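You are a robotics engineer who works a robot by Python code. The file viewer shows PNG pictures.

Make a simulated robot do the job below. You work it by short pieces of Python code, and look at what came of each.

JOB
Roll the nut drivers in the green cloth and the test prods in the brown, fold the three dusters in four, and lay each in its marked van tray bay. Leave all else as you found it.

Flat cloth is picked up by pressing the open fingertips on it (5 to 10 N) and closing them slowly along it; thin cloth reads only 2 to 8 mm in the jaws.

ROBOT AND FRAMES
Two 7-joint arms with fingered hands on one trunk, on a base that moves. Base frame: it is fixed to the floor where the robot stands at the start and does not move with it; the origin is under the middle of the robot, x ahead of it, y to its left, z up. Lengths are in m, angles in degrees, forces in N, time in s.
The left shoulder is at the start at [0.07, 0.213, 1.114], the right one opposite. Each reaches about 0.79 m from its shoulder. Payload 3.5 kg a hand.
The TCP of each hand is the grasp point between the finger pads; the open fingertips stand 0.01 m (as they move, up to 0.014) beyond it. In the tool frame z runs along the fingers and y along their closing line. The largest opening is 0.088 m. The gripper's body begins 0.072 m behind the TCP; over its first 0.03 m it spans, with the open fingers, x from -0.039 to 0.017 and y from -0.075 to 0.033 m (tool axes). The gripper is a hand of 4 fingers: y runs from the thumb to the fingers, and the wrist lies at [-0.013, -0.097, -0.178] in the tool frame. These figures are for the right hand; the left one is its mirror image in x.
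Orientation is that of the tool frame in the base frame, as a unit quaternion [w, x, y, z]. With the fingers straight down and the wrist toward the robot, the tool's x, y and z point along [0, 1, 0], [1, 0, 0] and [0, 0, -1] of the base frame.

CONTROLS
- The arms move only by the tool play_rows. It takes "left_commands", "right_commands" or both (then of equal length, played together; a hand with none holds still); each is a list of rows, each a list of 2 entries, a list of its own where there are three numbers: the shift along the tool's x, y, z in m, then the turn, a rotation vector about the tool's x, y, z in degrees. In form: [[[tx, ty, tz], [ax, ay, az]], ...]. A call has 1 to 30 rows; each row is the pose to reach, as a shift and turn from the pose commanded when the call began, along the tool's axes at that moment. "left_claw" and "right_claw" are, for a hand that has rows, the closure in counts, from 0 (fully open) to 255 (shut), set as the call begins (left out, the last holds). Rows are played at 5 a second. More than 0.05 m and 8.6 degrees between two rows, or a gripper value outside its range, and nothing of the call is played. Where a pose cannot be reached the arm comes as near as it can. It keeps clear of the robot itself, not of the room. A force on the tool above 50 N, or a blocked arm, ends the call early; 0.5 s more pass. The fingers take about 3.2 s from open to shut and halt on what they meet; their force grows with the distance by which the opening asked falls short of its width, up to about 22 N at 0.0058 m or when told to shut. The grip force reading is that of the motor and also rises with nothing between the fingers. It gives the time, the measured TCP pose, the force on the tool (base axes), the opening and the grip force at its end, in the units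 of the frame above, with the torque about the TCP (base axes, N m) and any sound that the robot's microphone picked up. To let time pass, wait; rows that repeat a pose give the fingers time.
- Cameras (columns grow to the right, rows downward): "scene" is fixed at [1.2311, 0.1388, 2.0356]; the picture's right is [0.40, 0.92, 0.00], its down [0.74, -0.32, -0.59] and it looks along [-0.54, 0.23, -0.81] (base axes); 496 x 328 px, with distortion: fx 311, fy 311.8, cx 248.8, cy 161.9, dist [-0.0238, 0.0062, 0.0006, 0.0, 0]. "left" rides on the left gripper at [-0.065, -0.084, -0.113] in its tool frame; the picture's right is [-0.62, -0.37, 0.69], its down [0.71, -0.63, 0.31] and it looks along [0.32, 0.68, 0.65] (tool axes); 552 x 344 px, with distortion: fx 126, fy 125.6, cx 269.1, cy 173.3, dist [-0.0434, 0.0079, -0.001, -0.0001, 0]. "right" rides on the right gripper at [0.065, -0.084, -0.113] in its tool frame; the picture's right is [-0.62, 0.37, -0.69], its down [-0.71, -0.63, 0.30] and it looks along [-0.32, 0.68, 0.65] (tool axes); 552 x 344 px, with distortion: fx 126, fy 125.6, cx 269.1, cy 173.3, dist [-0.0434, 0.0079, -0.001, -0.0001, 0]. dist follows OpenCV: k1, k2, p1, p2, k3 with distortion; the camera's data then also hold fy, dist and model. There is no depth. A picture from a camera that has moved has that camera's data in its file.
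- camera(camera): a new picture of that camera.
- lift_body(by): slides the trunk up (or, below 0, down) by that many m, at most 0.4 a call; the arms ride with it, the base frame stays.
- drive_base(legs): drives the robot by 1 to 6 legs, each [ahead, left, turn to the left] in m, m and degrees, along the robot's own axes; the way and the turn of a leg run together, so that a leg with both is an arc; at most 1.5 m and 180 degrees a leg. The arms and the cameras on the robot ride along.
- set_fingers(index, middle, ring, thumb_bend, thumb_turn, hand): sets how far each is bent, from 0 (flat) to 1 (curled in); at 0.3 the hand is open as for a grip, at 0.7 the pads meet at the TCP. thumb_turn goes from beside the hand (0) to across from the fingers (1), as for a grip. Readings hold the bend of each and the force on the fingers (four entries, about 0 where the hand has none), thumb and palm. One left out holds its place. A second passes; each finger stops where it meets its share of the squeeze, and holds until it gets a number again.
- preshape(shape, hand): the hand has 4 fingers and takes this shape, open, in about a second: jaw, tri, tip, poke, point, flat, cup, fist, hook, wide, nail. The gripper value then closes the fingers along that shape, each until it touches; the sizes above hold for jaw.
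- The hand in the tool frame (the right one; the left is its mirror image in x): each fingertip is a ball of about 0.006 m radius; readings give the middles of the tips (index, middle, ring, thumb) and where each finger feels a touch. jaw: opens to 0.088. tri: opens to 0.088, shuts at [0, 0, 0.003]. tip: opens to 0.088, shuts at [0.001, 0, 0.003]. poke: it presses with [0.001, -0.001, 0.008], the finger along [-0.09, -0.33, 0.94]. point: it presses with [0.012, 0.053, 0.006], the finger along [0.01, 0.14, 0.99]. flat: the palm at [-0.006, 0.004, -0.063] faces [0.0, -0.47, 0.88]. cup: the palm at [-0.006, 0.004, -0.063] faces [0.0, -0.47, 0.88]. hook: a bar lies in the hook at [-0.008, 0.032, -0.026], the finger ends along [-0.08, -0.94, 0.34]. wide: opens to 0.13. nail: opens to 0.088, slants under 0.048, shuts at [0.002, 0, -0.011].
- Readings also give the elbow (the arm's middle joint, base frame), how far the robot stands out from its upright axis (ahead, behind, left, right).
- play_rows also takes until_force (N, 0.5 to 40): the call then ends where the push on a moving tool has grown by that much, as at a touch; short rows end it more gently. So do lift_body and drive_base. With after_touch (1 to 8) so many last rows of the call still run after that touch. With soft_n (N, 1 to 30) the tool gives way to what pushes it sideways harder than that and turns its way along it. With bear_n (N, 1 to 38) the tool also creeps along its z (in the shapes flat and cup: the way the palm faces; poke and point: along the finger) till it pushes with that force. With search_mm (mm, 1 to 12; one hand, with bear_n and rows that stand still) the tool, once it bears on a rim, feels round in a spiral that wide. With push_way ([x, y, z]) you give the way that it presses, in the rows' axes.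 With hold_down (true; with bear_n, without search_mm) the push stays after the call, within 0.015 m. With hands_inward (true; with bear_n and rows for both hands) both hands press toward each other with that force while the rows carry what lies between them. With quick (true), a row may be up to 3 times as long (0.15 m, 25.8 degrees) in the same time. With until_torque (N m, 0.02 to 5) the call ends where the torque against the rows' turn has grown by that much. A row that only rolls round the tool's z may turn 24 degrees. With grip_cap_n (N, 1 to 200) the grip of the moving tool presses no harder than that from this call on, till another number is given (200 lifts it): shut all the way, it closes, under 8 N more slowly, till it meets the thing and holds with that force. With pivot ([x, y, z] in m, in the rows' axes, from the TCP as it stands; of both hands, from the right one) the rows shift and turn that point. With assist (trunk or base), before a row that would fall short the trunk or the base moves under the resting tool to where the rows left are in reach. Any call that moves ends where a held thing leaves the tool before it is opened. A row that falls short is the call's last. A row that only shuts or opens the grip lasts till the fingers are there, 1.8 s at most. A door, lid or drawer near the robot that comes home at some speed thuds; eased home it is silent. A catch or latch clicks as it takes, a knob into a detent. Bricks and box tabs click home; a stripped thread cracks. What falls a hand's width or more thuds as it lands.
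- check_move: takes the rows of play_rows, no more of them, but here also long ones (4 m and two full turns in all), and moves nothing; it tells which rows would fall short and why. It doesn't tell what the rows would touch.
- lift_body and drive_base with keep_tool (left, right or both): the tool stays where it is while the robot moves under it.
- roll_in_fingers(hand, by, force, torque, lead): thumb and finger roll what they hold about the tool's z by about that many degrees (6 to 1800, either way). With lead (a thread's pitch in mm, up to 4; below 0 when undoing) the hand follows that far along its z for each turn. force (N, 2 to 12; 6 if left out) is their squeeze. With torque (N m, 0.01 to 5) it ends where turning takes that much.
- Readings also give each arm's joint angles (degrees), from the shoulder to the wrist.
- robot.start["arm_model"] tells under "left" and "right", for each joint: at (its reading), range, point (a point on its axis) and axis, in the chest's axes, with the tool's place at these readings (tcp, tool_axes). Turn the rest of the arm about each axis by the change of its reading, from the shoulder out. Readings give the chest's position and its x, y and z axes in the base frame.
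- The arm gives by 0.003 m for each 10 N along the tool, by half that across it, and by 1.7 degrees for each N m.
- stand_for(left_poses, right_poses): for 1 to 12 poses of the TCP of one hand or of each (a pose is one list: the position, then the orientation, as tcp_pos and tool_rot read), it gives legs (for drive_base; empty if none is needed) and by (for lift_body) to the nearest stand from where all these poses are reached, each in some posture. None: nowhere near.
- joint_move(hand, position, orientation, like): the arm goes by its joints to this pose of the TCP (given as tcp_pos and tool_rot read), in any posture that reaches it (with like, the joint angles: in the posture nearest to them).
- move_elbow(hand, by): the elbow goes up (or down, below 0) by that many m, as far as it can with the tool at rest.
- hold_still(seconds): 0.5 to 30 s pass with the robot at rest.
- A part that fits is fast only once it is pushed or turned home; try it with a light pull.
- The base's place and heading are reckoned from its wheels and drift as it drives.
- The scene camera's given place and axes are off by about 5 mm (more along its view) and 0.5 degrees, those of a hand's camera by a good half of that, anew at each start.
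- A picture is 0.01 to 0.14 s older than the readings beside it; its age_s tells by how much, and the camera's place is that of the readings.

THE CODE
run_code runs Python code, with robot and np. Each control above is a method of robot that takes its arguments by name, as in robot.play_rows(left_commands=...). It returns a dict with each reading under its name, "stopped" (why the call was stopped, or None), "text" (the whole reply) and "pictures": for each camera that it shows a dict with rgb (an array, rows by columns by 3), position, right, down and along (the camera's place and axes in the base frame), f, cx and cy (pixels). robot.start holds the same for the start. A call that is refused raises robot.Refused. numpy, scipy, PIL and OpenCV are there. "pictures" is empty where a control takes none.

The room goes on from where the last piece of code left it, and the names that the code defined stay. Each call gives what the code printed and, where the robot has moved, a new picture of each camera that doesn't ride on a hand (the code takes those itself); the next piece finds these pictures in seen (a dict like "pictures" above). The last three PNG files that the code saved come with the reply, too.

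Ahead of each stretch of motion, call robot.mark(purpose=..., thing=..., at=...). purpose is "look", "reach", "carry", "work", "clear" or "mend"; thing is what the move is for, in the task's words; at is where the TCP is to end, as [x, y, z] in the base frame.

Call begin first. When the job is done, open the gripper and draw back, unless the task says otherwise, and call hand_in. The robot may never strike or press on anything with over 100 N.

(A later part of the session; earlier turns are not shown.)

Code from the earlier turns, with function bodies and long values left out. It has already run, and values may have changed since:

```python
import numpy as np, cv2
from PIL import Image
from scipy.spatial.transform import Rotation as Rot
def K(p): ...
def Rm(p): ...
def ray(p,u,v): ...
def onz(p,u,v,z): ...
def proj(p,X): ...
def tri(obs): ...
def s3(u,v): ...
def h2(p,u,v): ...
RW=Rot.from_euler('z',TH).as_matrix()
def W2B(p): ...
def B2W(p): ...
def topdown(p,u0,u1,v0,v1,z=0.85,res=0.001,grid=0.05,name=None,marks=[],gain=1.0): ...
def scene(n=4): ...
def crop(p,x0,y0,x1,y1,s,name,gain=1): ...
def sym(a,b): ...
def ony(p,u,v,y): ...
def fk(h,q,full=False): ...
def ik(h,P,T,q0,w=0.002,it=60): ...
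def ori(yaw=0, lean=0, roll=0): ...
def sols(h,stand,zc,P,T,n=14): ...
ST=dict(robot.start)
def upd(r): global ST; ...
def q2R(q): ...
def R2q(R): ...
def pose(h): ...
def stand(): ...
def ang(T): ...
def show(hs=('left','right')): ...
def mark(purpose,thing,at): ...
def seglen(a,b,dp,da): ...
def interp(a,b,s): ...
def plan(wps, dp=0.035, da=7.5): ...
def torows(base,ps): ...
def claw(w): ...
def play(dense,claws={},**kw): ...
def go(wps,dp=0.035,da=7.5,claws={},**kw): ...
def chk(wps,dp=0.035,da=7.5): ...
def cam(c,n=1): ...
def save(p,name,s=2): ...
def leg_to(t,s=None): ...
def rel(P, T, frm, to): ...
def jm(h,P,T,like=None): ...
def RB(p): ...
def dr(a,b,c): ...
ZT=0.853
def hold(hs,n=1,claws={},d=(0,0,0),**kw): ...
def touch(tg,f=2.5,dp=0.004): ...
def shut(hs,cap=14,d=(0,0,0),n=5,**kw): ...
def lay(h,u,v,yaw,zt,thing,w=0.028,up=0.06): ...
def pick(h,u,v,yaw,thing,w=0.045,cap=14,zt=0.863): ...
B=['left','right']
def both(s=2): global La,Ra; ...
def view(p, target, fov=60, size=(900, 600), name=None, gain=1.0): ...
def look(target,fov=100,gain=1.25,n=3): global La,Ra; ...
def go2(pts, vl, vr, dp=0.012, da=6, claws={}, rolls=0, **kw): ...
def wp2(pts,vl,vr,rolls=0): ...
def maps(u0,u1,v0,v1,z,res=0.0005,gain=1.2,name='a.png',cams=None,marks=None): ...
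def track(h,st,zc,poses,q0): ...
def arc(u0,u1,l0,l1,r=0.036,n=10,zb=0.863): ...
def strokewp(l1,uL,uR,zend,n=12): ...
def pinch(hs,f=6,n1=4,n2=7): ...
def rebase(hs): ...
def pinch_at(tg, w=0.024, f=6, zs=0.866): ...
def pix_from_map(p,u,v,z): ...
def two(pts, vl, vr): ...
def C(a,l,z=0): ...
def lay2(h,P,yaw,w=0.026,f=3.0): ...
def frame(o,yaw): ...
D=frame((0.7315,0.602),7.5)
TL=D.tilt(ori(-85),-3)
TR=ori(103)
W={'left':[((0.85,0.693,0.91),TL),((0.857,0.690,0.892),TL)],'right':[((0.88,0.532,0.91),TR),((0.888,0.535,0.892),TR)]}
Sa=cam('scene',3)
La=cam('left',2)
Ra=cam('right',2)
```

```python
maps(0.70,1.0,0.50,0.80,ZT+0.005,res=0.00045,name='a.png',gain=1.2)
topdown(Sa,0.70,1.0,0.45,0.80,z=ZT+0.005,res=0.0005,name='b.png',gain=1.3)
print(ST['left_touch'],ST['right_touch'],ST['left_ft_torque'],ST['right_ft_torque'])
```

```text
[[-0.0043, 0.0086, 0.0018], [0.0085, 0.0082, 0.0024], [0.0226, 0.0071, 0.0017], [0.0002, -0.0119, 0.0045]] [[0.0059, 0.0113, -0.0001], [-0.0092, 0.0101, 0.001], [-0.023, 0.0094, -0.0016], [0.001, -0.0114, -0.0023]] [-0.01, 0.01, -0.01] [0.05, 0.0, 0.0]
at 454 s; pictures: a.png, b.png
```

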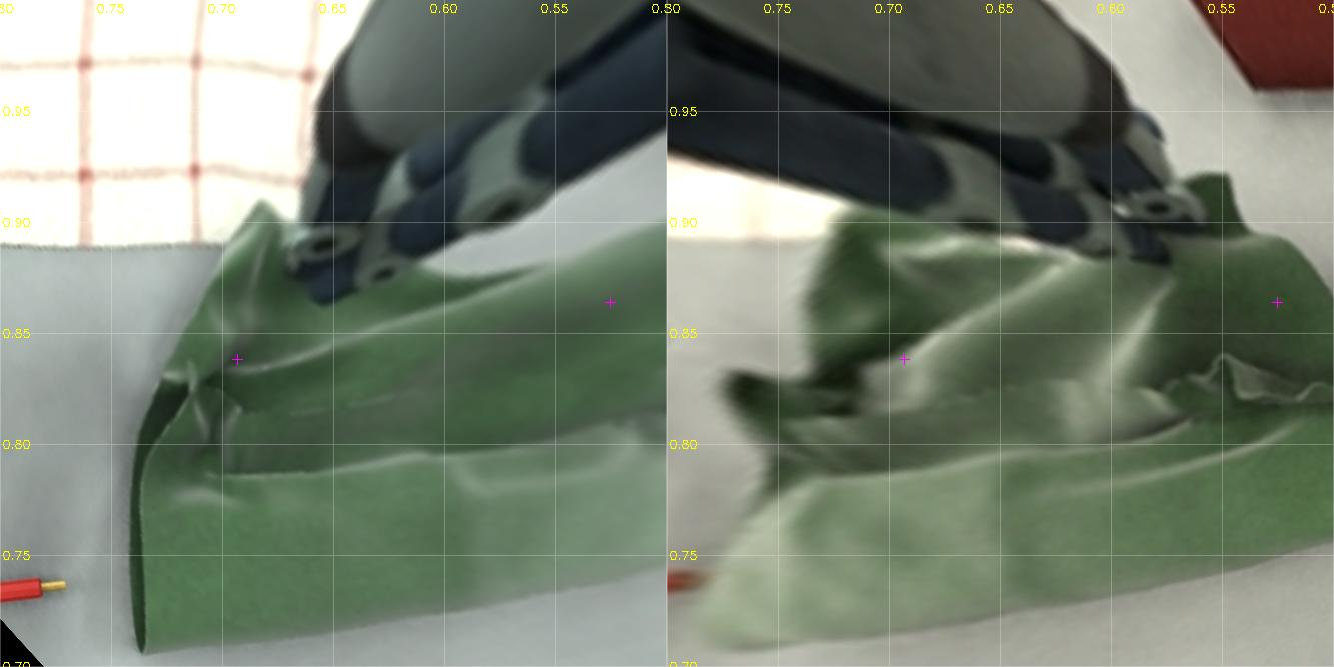

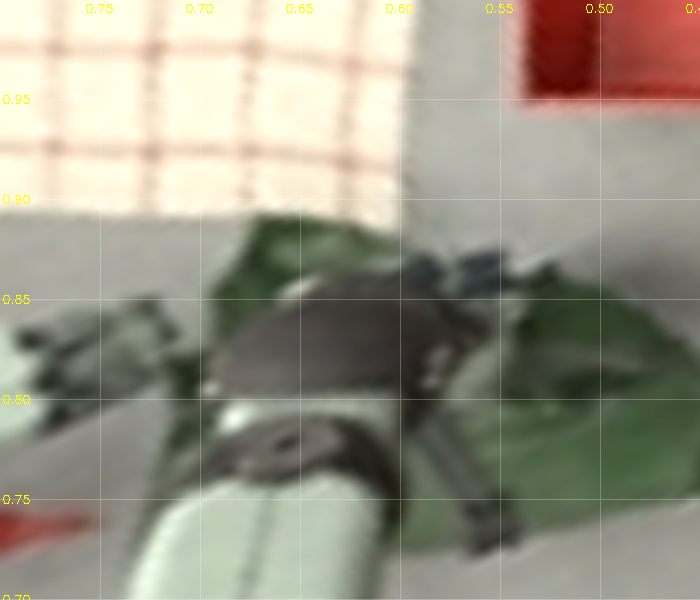

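```python
mark('mend','green cloth',(0.866,0.675,0.866))
TL=D.tilt(ori(-90,-1.5),-1.5)
go({'left':[((0.856,0.682,0.905),TL),((0.866,0.675,0.89),TL),((0.866,0.675,0.878),TL),((0.866,0.675,0.867),TL)],'right':[((0.866,0.528,0.91),D.tilt(ori(100),-5))]*2+[((0.868,0.531,0.903),D.tilt(ori(100),-5))]*2},dp=0.006,claws={'left':claw(0.032)})
t0=np.array(ST['left_ft_torque']);f0=np.array(ST['left_ft_force'])
r=hold(['left'],5,bear_n=8)
show(['left']);print(r['text'])
def cop(h,f0,t0):
    T=RW@pose(h)[1]; F=T.T@(np.array(ST[h+'_ft_force'])-f0); M=T.T@(np.array(ST[h+'_ft_torque'])-t0)
    return F.round(1), np.round([-M[1]/F[2],M[0]/F[2]],4)
print(cop('left',f0,t0))
La=cam('left',2); view(La,pose('left')[0],70,(800,600),'a.png',1.2)
```

```text
t 458.4 stand [0.346 0.547 0.2  ] chest z 1.2677 stopped None
  left [0.8672 0.6747 0.862 ] [-90.   -0.9   1.8] F [-0.7  1.8  7.2] w 0.0317 gf 0.0 ff [0.0, 0.1, 0.1, 0.0, 0.0, 0.0] el [0.69 0.87 1.25] q [  92.   25.   37.   72.    2.  -33. -111.]
time_s: 458.4
left_tcp_pos: [0.3905, 1.027, 0.862]
left_tool_rot: [0.003, 0.963, 0.27, 0.017]
left_ft_force: [-1.5, 1.2, 7.2]
left_mean force: [-0.88, 0.56, 5.83]
left_ft_torque: [0.14, 0.07, 0.03]
left_grip_width: 0.0317
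left_grip_force: 0.0
left_shape: jaw
left_bend: [0.55, 0.55, 0.56, 0.54, 1.0]
left_finger forces: [0.0, 0.1, 0.1, 0.0, 0.0, 0.0]
left_fingertips: [[-0.005, 0.0217, 0.0035], [0.0082, 0.0222, 0.0037], [0.0229, 0.023, 0.0002], [-0.0006, -0.0239, 0.0017]]
left_joint angles: [91.9, 25.1, 36.7, 72.4, 1.8, -32.6, -111.0]
left_elbow: [0.1379, 1.101, 1.2541]
right_tcp_pos: [0.4647, 0.9046, 0.903]
right_tool_rot: [0.041, -0.354, 0.934, 0.012]
right_ft_force: [0.0, -0.4, 0.0]
right_mean force: [-0.04, -0.48, 0.01]
right_ft_torque: [0.08, 0.0, 0.0]
right_grip_width: 0.0
right_grip_force: 20.4
right_shape: jaw
right_bend: [0.68, 0.7, 0.72, 0.7, 1.0]
right_finger forces: [0.0, 0.0, 0.0, 0.0, 0.1, 0.1]
right_fingertips: [[0.0062, 0.0041, 0.0037], [-0.0107, 0.0048, 0.0041], [-0.0236, -0.002, 0.0004], [-0.0017, -0.0055, 0.0034]]
right_joint angles: [97.6, 10.4, 36.3, 73.1, 0.8, -31.1, -105.2]
right_elbow: [0.4521, 0.624, 1.2841]
left joints allow a turn about the tool's z of: [70.0, -180.0]
trunk travel left (down, up): [-0.831, 0.009]
robot x, y, heading: [0.0113, 0.6472, 31.5]
stands out: [0.58, 0.26, 0.4, 0.32]
chest position: [0.0148, 0.6491, 1.2677]
chest axes: [[0.8529, 0.5221, -0.0031], [-0.5221, 0.8529, -0.0004], [0.0024, 0.002, 1.0]]
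(array([-0.3, -1.6, -6.8]), array([-0.0016, -0.0199]))
at 458 s; pictures: scene, a.png
```

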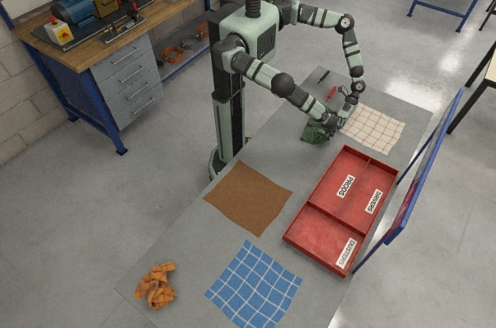

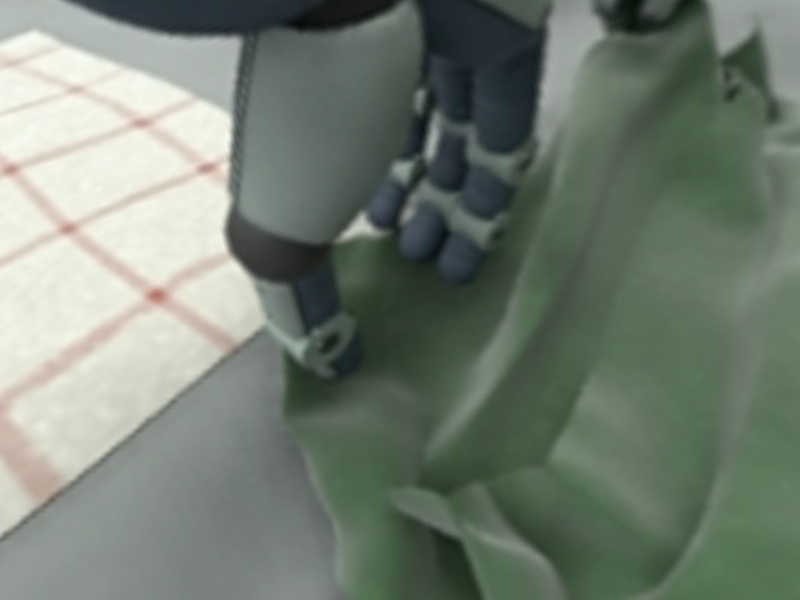

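```python
def cop(h,f0,t0):
    T=RW@pose(h)[1]; F=T.T@(np.array(ST[h+'_ft_force'])-f0); M=T.T@(np.array(ST[h+'_ft_torque'])-t0)
    return F.round(1), np.round([-(M[1]-0.009*F[0])/F[2],(M[0]+0.009*F[1])/F[2]],4)
def held(h):
    t=ST[h+'_fingertips']; return round(t[0][1]-t[3][1],4)
upd(robot.play_rows(left_commands=[[[0,0,0],[0,0,0]]]*0+[[[0,0,0],[float(x) for x in Rot.from_matrix(pose('left')[1].T@D.tilt(ori(-90,0.8),-1.5)).as_rotvec(degrees=True)]]]*4,bear_n=8))
show(['left']);print(cop('left',f0,t0))
c=cop('left',f0,t0)[1]
if abs(c[1])<0.014:
    upd(robot.play_rows(left_commands=[[[0,0,0],[0,0,0]]]*8,left_claw=255,bear_n=8,grip_cap_n=20))
    show(['left']); print(held('left'))
```

```text
t 459.5 stand [0.346 0.547 0.2  ] chest z 1.2677 stopped None
  left [0.8672 0.6737 0.8617] [-90.    0.7   1.5] F [-0.5  1.   8.3] w 0.0314 gf 0.2 ff [0.0, 0.0, 0.1, 0.1, 0.0, 0.0] el [0.69 0.86 1.26] q [  92.   24.   36.   72.    3.  -32. -110.]
(array([-0.2, -1. , -7.9]), array([-0.0032, -0.0053]))
t 462.9 stand [0.346 0.547 0.2  ] chest z 1.2677 stopped None
  left [0.8681 0.6748 0.8618] [-90.    0.5   1.5] F [-0.1  1.5  7.9] w 0.0 gf 19.9 ff [0.0, 0.1, 0.0, 0.0, 0.0, 0.0] el [0.69 0.86 1.26] q [  92.   24.   36.   72.    3.  -32. -110.]
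0.0063
at 463 s; pictures: scene
```

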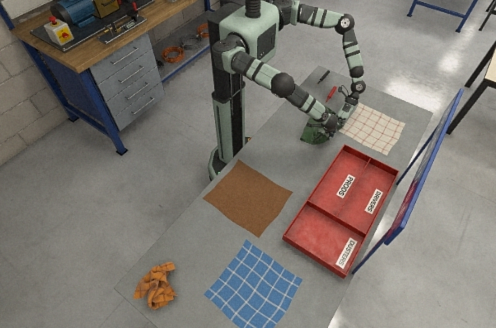

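```python
mark('work','green cloth',(0.85,0.61,0.92))
go({'left':[((0.864,0.678,0.89),TL),((0.845,0.686,0.918),D.tilt(ori(-84),-5))],'right':[((0.866,0.528,0.91),D.tilt(ori(100),-5)),((0.862,0.524,0.92),D.tilt(ori(100),-5))]},dp=0.011)
show(B); print(held('left'),held('right'))
Sa=cam('scene',3);La=cam('left',2);Ra=cam('right',2)
crop(Sa,280,85,370,160,10,'c.png',1.3)
Image.fromarray(np.concatenate([view(La,(0.82,0.66,0.87),90,(750,600),None,1.3),view(Ra,(0.84,0.56,0.87),90,(750,600),None,1.3)],1)).save('b.png')
```

```text
t 464.7 stand [0.346 0.547 0.2  ] chest z 1.2678 stopped None
  left [0.8429 0.685  0.9152] [-84.2   0.2   4.9] F [ 0.3 -2.9  0.3] w 0.0 gf 19.9 ff [0.1, 0.0, 0.0, 0.0, 0.0, 0.0] el [0.67 0.91 1.31] q [ 105.   33.   34.   93.    5.  -20. -108.]
  right [0.8624 0.5245 0.9203] [99.9  0.2 -5.2] F [-0.5  3.  -0.6] w 0.0 gf 20.1 ff [0.1, 0.0, 0.0, 0.0, 0.1, 0.0] el [0.71 0.29 1.3 ] q [ 101.   13.   36.   78.    1.  -30. -105.]
0.006 0.0096
at 465 s; pictures: scene, c.png, b.png
```

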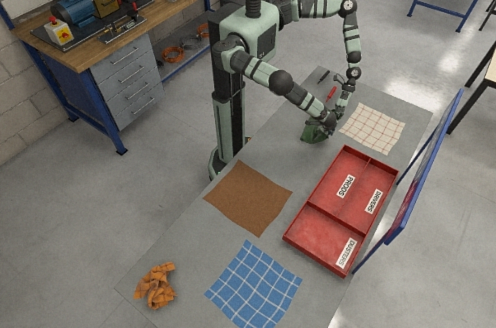

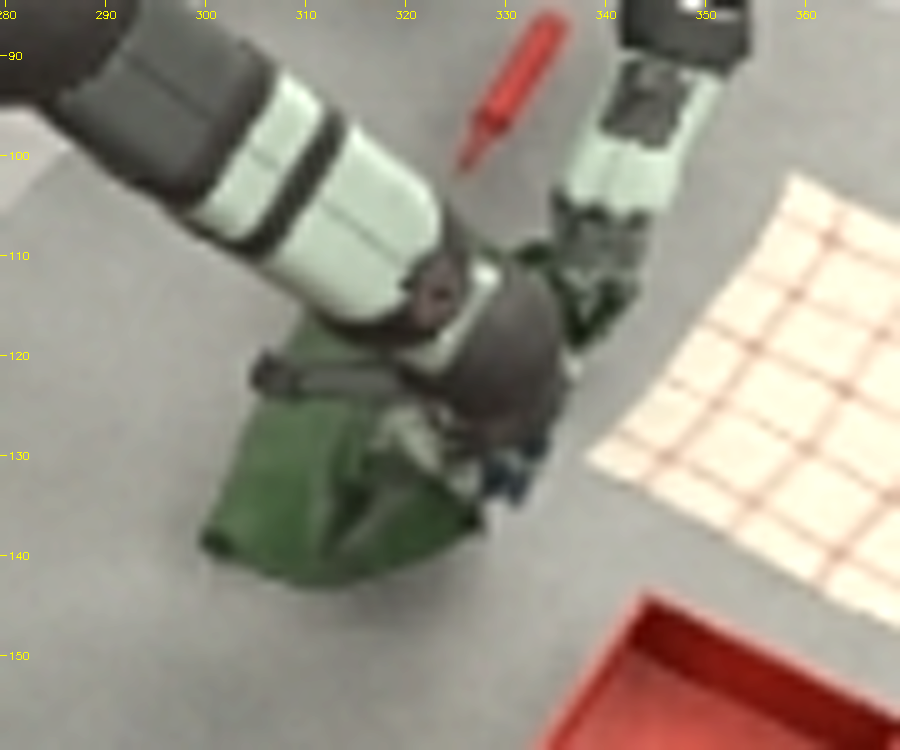

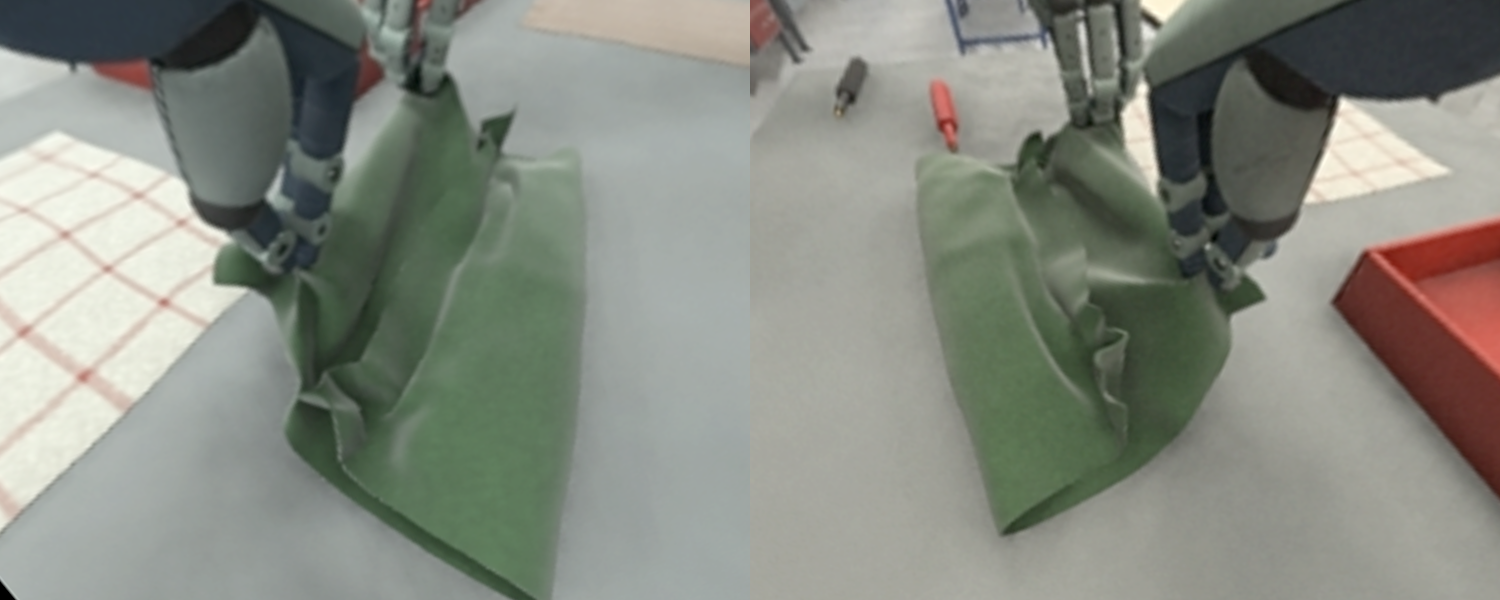

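```python
E=frame((0.762,0.607),10)
print(E.inv(pose('left')[0]),E.inv(pose('right')[0]))
def flap(F,pts,yl=-80,yr=100):
    # pts: (a, l_left, l_right, z, tilt)
    return {'left':[(F(a,ll,z),F.tilt(ori(yl),t)) for a,ll,lr,z,t in pts],'right':[(F(a,lr,z),F.tilt(ori(yr),t)) for a,ll,lr,z,t in pts]}
p1=[(0.072,0.066,-0.088,0.932,-8),(0.05,0.072,-0.082,0.945,-12),(0.02,0.077,-0.077,0.948,-16),(-0.015,0.077,-0.077,0.936,-20)]
p2=[(-0.045,0.077,-0.077,0.912,-25),(-0.062,0.077,-0.077,0.89,-30),(-0.068,0.077,-0.077,0.868,-30)]
print(chk(flap(E,p1+p2),dp=0.012)[:400])
mark('work','green cloth',E(-0.015,0,0.936))
go(flap(E,p1),dp=0.011)
show(B); print(held('left'),held('right'))
Sa=cam('scene',3);La=cam('left',2);Ra=cam('right',2)
crop(Sa,280,85,370,160,10,'c.png',1.3)
Image.fromarray(np.concatenate([view(La,E(0,0.05,0.87),90,(750,600),None,1.3),view(Ra,E(0,-0.05,0.87),90,(750,600),None,1.3)],1)).save('b.png')
```

```text
[0.09324641 0.06273046] [ 0.08455261 -0.09868025]
every row is in reach
left fingertips at the last pose, as now bent (base frame): [[0.231, 0.926, 0.862], [0.242, 0.931, 0.869], [0.248, 0.943, 0.879], [0.232, 0.933, 0.866]]
right fingertips at the last pose, as now bent (base frame): [[0.33, 0.813, 0.861], [0.341, 0.823, 0.869], [0.352, 0.823, 0.879], [0.341, 0.81, 0.865]]
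t 468.0 stand [0.346 0.547 0.2  ] chest z 1.2684 stopped None
  left [0.7344 0.681  0.9348] [-79.7   0.   19.7] F [ 0.2 -0.3  0.1] w 0.0 gf 19.8 ff [0.0, 0.0, 0.1, 0.1, 0.0, 0.0] el [0.62 0.97 1.32] q [ 111.   47.   28.  131.    1.   20. -122.]
  right [0.7607 0.5278 0.935 ] [ 99.5  -0.  -19.8] F [-0.6  0.2 -0.3] w 0.0 gf 20.3 ff [0.0, 0.0, 0.0, 0.0, 0.1, 0.0] el [0.69 0.24 1.34] q [ 109.   22.   33.  116.   -3.    8. -116.]
0.0055 0.0096
at 468 s; pictures: scene, c.png, b.png
```

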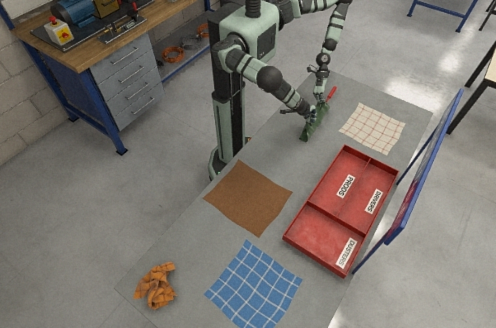

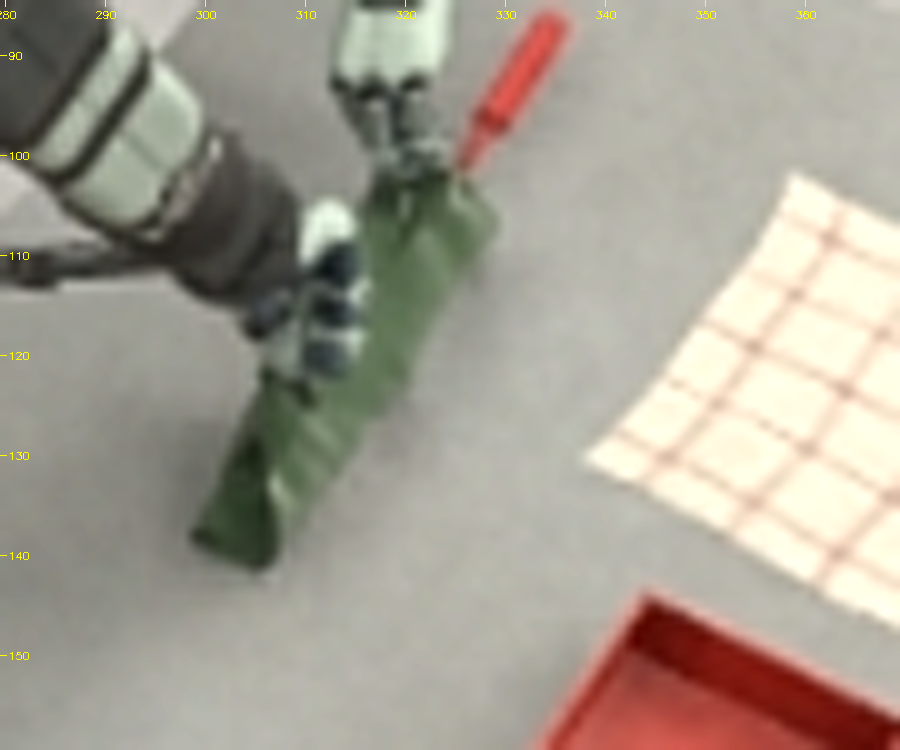

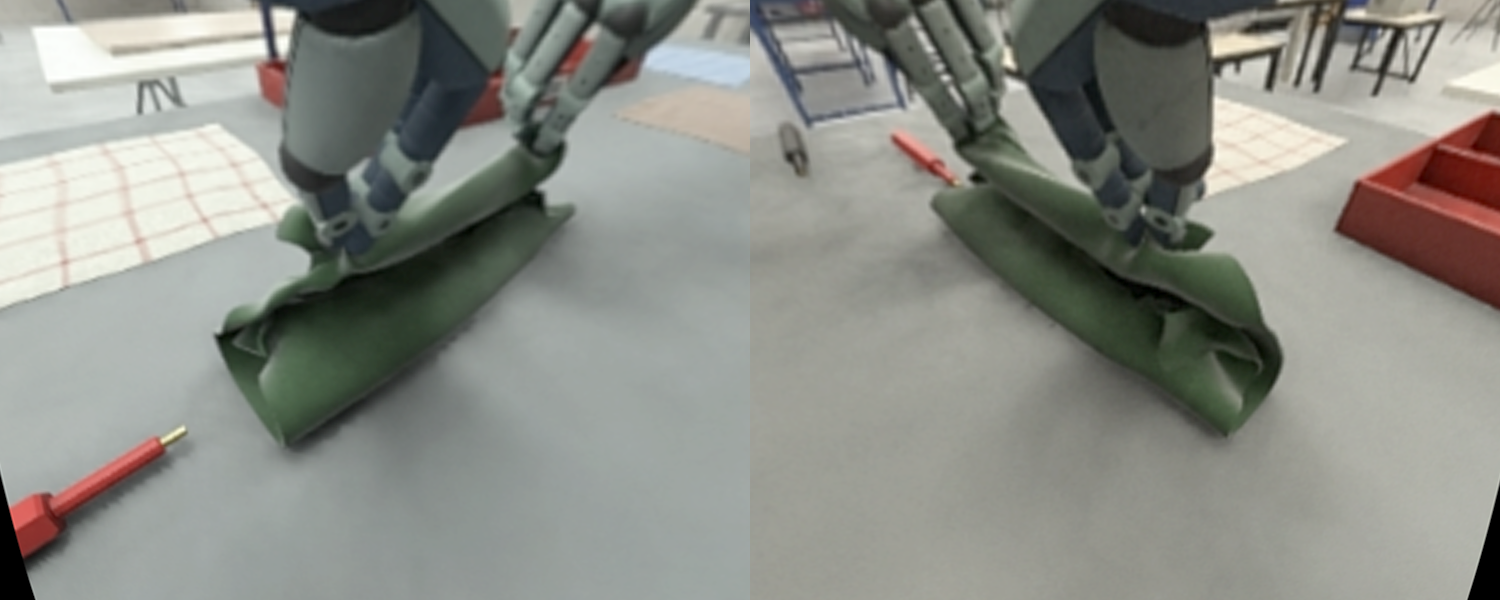

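```python
maps(0.62,0.90,0.42,0.80,ZT+0.008,res=0.00055,name='a.png',gain=1.3)
topdown(Sa,0.62,0.90,0.42,0.80,z=ZT+0.012,res=0.0005,name='b.png',gain=1.3)
```

```text
at 468 s; pictures: a.png, b.png
```

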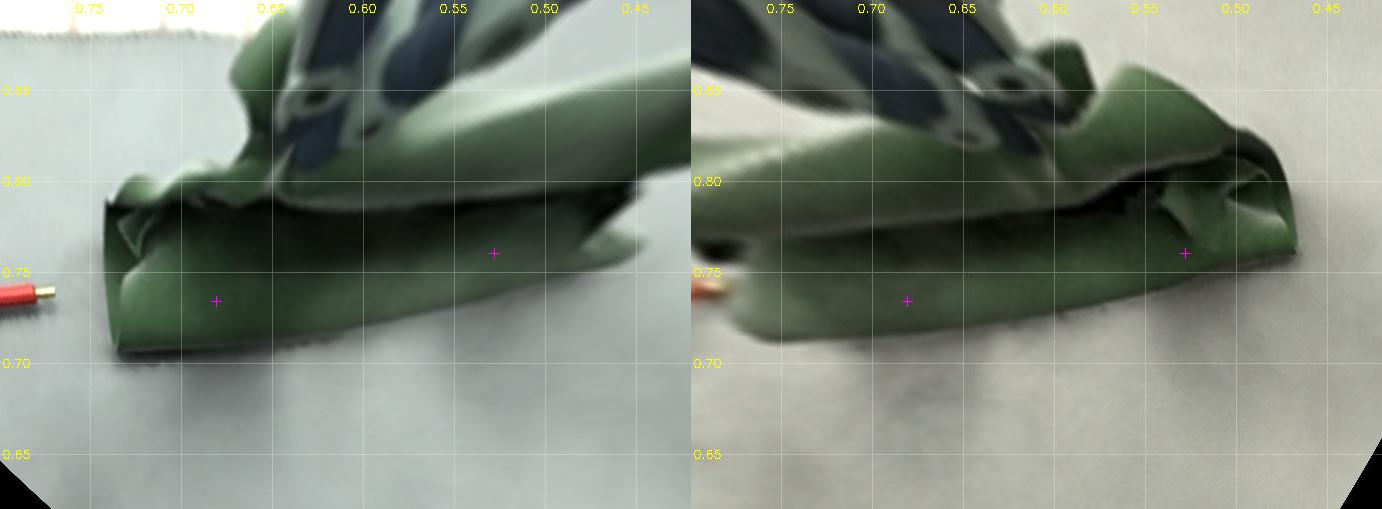

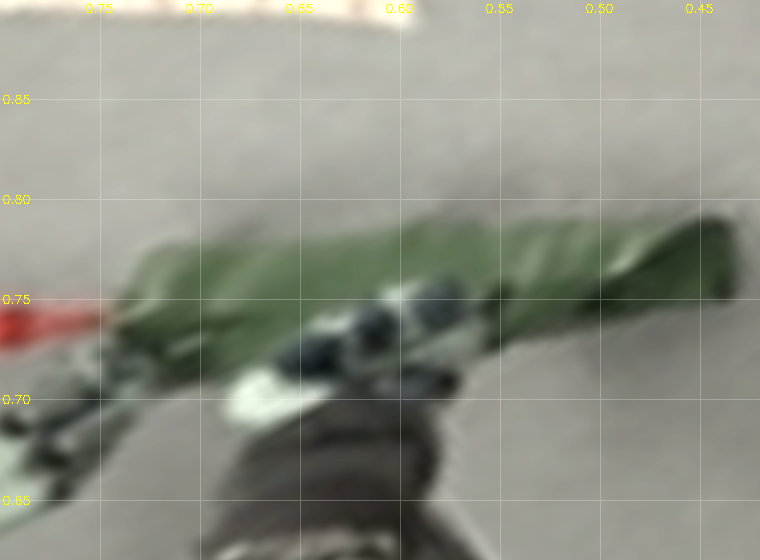

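```python
def flap2(F,pts,yl=-80,yr=100):
    # pts: (a_left, a_right, l_left, l_right, z, tilt)
    return {'left':[(F(al,ll,z),F.tilt(ori(yl),t)) for al,ar,ll,lr,z,t in pts],'right':[(F(ar,lr,z),F.tilt(ori(yr),t)) for al,ar,ll,lr,z,t in pts]}
p2=[(-0.048,-0.044,0.077,-0.077,0.915,-25),(-0.070,-0.062,0.077,-0.077,0.892,-30),(-0.076,-0.068,0.077,-0.077,0.878,-32)]
mark('work','green cloth',E(-0.072,0,0.875))
go(flap2(E,p2),dp=0.009)
show(B); print(held('left'),held('right'))
Sa=cam('scene',3);La=cam('left',2);Ra=cam('right',2)
crop(Sa,280,85,370,160,10,'c.png',1.3)
Image.fromarray(np.concatenate([view(La,E(-0.03,0.05,0.87),90,(750,600),None,1.3),view(Ra,E(-0.03,-0.05,0.87),90,(750,600),None,1.3)],1)).save('b.png')
topdown(Sa,0.62,0.90,0.42,0.80,z=ZT+0.012,res=0.0005,name='a.png',gain=1.3)
```

```text
t 471.1 stand [0.346 0.547 0.2  ] chest z 1.2666 stopped None
  left [0.6739 0.6699 0.8779] [-80.3   0.3  32.1] F [ 0.1 -0.8  0.2] w 0.0 gf 19.8 ff [0.0, 0.0, 0.1, 0.1, 0.0, 0.0] el [0.61 0.98 1.21] q [  80.   50.   29.  135.  -35.   40. -169.]
  right [0.7086 0.5192 0.8783] [100.3   0.3 -32.3] F [-0.6  0.7  0.2] w 0.0 gf 19.7 ff [0.1, 0.0, 0.1, 0.0, 0.0, 0.0] el [0.69 0.22 1.25] q [  93.   25.   28.  123.  -21.   30. -146.]
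0.0055 0.0096
at 471 s; pictures: scene, c.png, b.png, a.png
```

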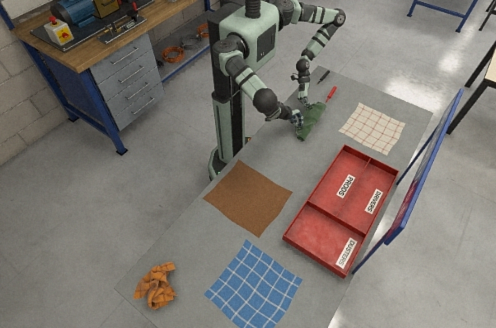

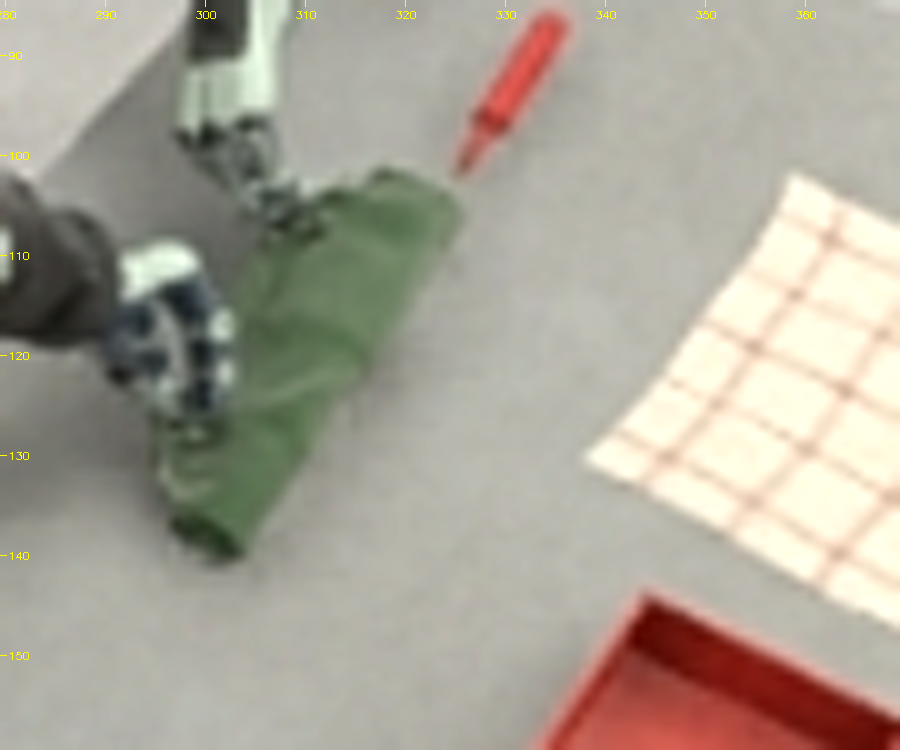

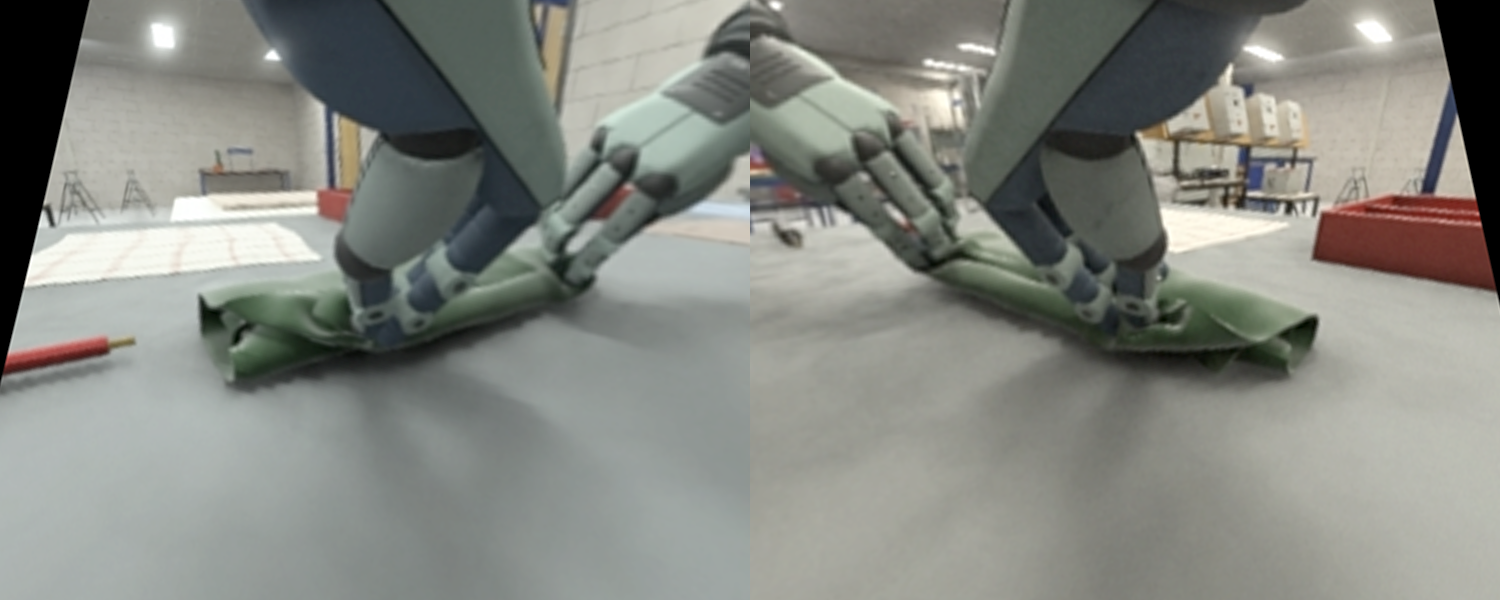

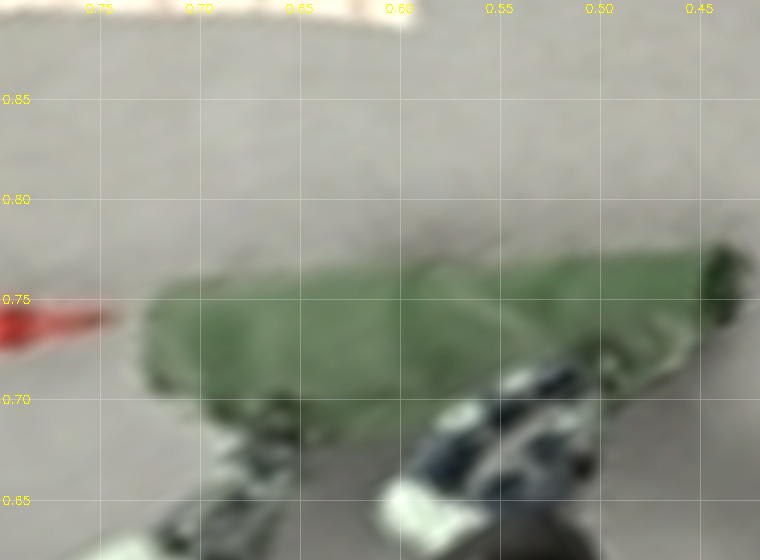

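```python
touch({h:v[0] for h,v in flap2(E,[(-0.076,-0.068,0.077,-0.077,0.865,-32)]).items()},f=3)
show(B)
mark('clear','green cloth',E(-0.07,0,0.93))
hold(B,4,{h:claw(0.03) for h in B},d=(0,0,0.001))
go(flap2(E,[(-0.088,-0.082,0.077,-0.077,0.885,-28),(-0.085,-0.08,0.08,-0.08,0.92,-15)]),dp=0.015)
show(B)
Sa=cam('scene',3);La=cam('left',2);Ra=cam('right',2)
crop(Sa,280,85,370,160,10,'c.png',1.3)
Image.fromarray(np.concatenate([view(La,E(-0.03,0.05,0.87),90,(750,600),None,1.3),view(Ra,E(-0.03,-0.05,0.87),90,(750,600),None,1.3)],1)).save('b.png')
maps(0.60,0.86,0.42,0.80,ZT+0.008,res=0.00055,name='a.png',gain=1.3)
```

```text
t 472.6 stand [0.346 0.547 0.2  ] chest z 1.2665 stopped stopped in row 4 (right hand): the force on the tool changed by as much as was asked; the commanded pose now lies on the row's line, as far along as the tool got
  left [0.6735 0.67   0.868 ] [-79.9  -0.1  32.1] F [ 0.3 -0.5  0.3] w 0.0 gf 20.2 ff [0.0, 0.0, 0.1, 0.0, 0.1, 0.0] el [0.61 0.97 1.2 ] q [  77.   49.   29.  133.  -37.   39. -170.]
  right [0.7085 0.52   0.869 ] [100.3  -0.2 -32.1] F [-0.7  0.3  1.8] w 0.0 gf 20.5 ff [0.0, 0.0, 0.0, 0.0, 0.0, 0.1] el [0.69 0.22 1.24] q [  91.   25.   28.  122.  -22.   29. -147.]
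t 476.1 stand [0.346 0.547 0.2  ] chest z 1.2666 stopped None
  left [0.6643 0.6712 0.9198] [-80.2   0.2  14.8] F [-0.1 -0.   0. ] w 0.0307 gf 0.0 ff [0.0, 0.0, 0.0, 0.0, 0.0, 0.0] el [0.62 0.97 1.3 ] q [ 108.   47.   23.  139.   -4.   27. -125.]
  right [0.6967 0.5142 0.9202] [100.    0.2 -15.2] F [-0.4 -0.2 -0.2] w 0.0297 gf 0.1 ff [0.0, 0.0, 0.0, 0.0, 0.1, 0.0] el [0.69 0.23 1.33] q [ 108.   23.   30.  126.   -4.   14. -117.]
at 476 s; pictures: scene, c.png, b.png, a.png
```

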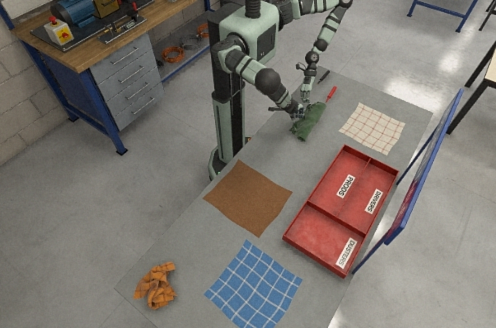

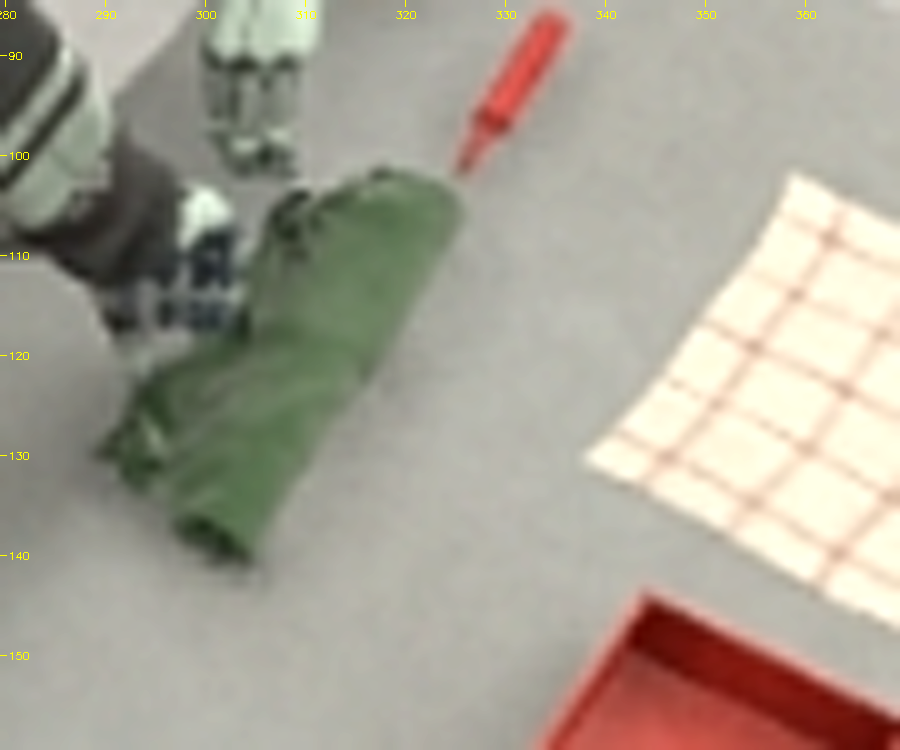

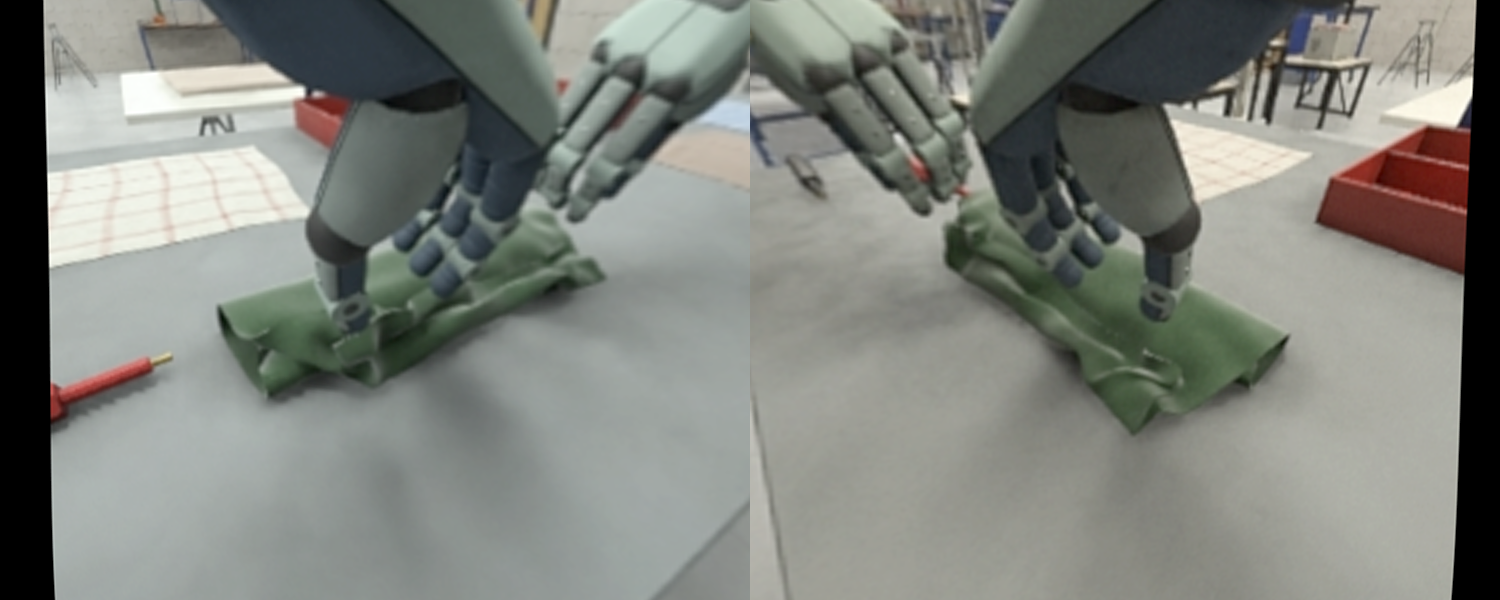

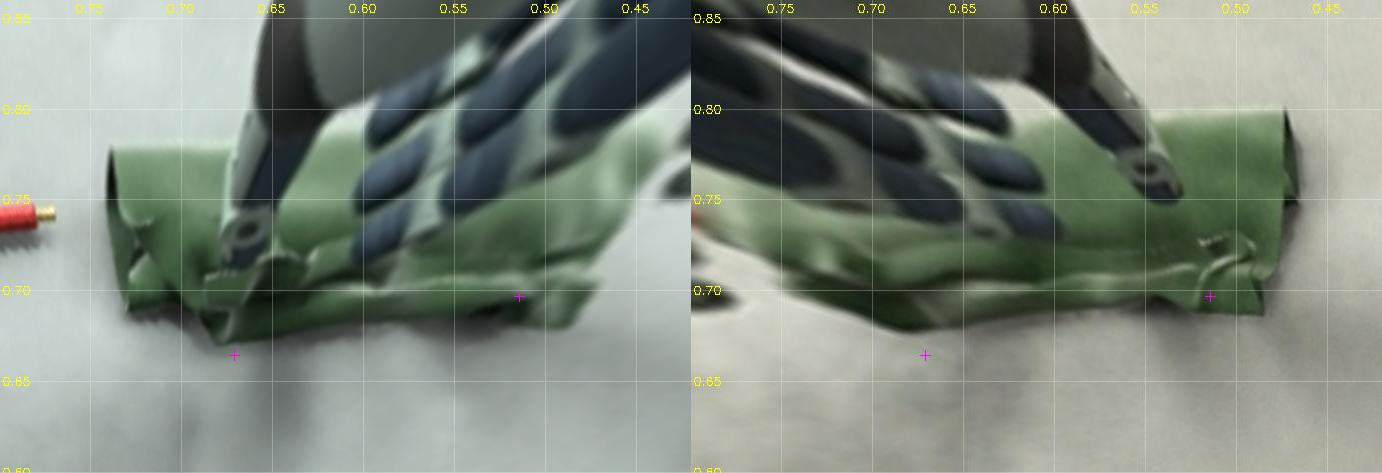

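```python
La=cam('left',4);Ra=cam('right',4)
view(La,(0.70,0.64,0.865),60,(1100,700),'left.png',1.5);view(Ra,(0.71,0.56,0.865),60,(1100,700),'right.png',1.5)
```

```text
at 476 s; pictures: left.png, right.png
```

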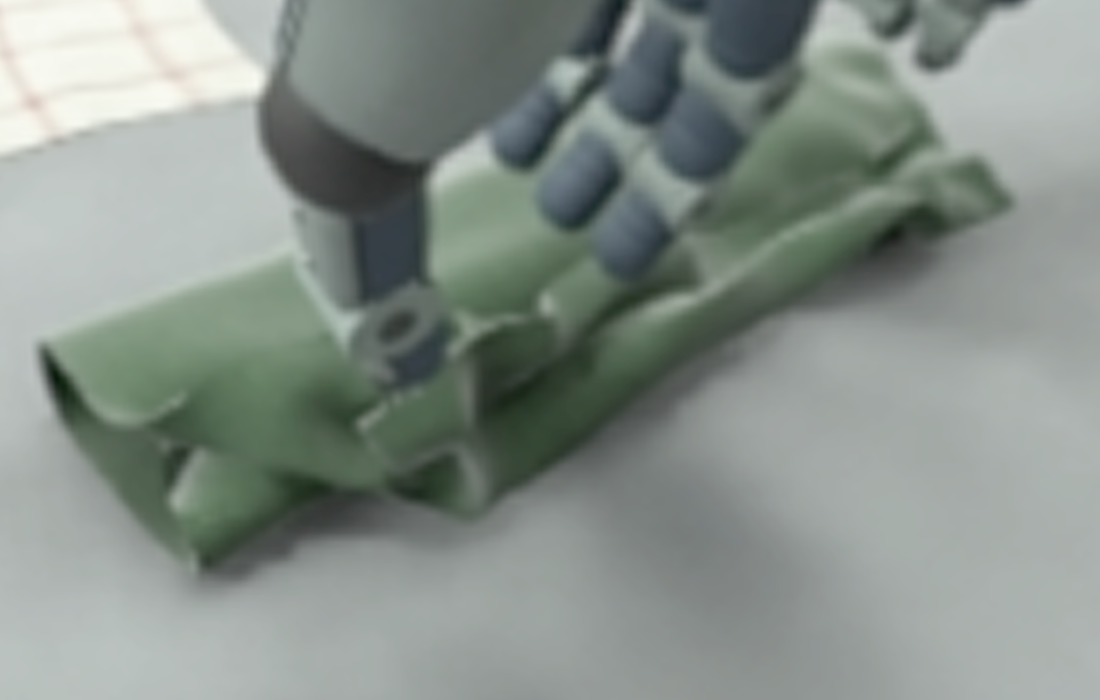

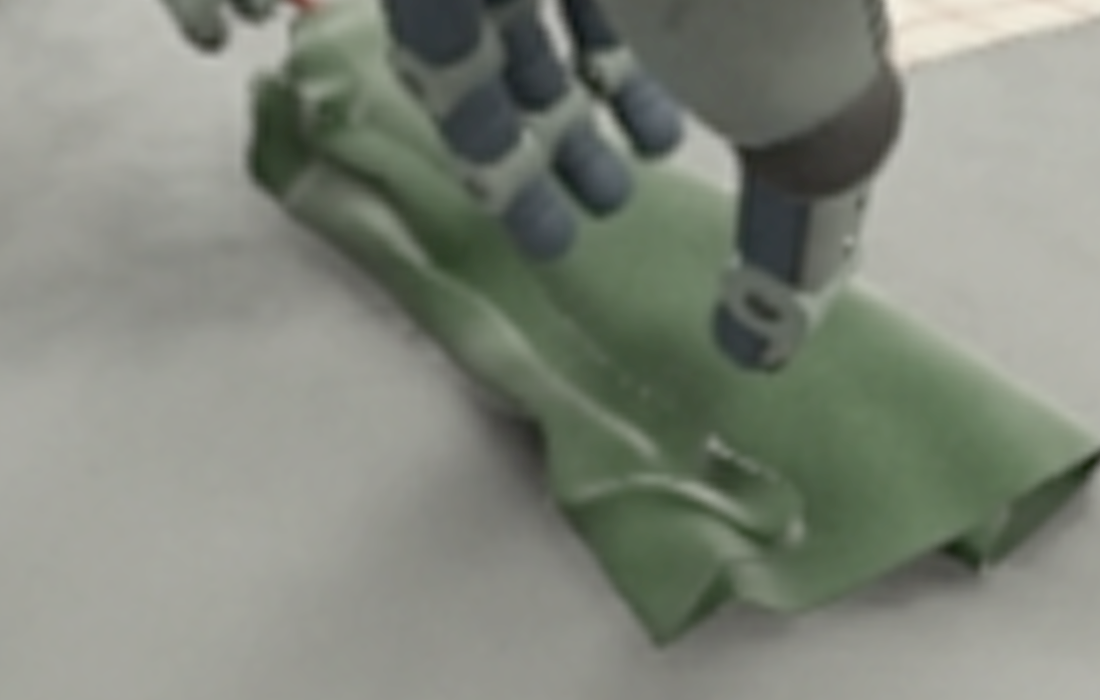

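```python
def wpL(pts,l,yaw,t): return [(E(a,l,z),E.tilt(ori(yaw),t)) for a,z in pts]
print(E.inv((0.697,0.68)),E.inv((0.732,0.52)))
# tip centres lie 0.003 under the TCP
pl=[(-0.04,0.912),(-0.043,0.896),(-0.055,0.888),(-0.065,0.877),(-0.070,0.8665),(-0.085,0.865),(-0.135,0.865),(-0.145,0.885)]
pr=[(-0.03,0.912),(-0.034,0.896),(-0.046,0.887),(-0.054,0.876),(-0.060,0.8675),(-0.078,0.866),(-0.15,0.866),(-0.16,0.885)]
W={'left':wpL(pl,0.068,-80,-8),'right':wpL(pr,-0.078,100,-8)}
print(chk(W,dp=0.012)[:400])
```

```text
[-0.05133619  0.0831781 ] [-0.04465162 -0.08046883]
every row is in reach
left fingertips at the last pose, as now bent (base frame): [[0.193, 0.851, 0.881], [0.203, 0.86, 0.883], [0.213, 0.869, 0.888], [0.168, 0.886, 0.883]]
right fingertips at the last pose, as now bent (base frame): [[0.25, 0.764, 0.881], [0.26, 0.773, 0.883], [0.271, 0.783, 0.887], [0.282, 0.735, 0.882]]
at 476 s; pictures: scene
```

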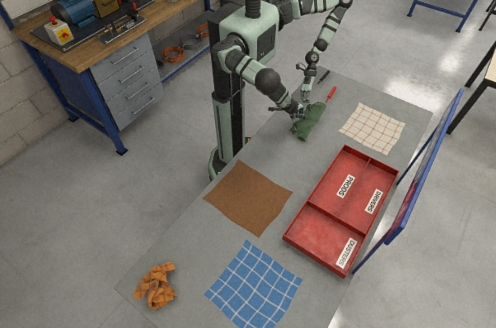

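```python
mark('work','green cloth',E(-0.14,0,0.866))
go({h:W[h][:1] for h in B},dp=0.015,claws={h:claw(0.036) for h in B})
for h in B: upd(robot.set_fingers(hand=h,middle=0.95,ring=0.95))
print(ST['left_fingertips'],ST['right_fingertips'])
go({h:W[h][1:5] for h in B},dp=0.008,until_force=5)
show(B)
La=cam('left',2);Ra=cam('right',2)
view(La,(0.69,0.65,0.865),70,(1000,640),'left.png',1.5);view(Ra,(0.71,0.54,0.865),70,(1000,640),'right.png',1.5)
```

```text
[[-0.0048, 0.0244, 0.0033], [0.008, -0.014, -0.0337], [0.0203, -0.0171, -0.037], [0.0003, -0.025, 0.002]] [[0.0048, 0.0243, 0.0037], [-0.0084, -0.0091, -0.0128], [-0.021, -0.0077, -0.0143], [-0.0005, -0.0253, 0.0027]]
t 482.9 stand [0.346 0.547 0.2  ] chest z 1.2647 stopped None
  left [0.6811 0.6615 0.8667] [-79.8  -0.2   7.8] F [0.1 0.2 0.4] w 0.0347 gf 0.0 ff [0.1, 0.0, 0.0, 0.1, 0.0, 0.0] el [0.65 0.94 1.27] q [  99.   40.   26.  126.   -5.   18. -118.]
  right [0.7161 0.5196 0.8673] [100.   -0.2  -7.8] F [-0.1 -0.3  0.1] w 0.0343 gf 0.1 ff [0.1, 0.0, 0.1, 0.0, 0.0, 0.0] el [0.7  0.25 1.29] q [ 100.   18.   30.  111.   -4.    2. -113.]
at 483 s; pictures: scene, left.png, right.png
```

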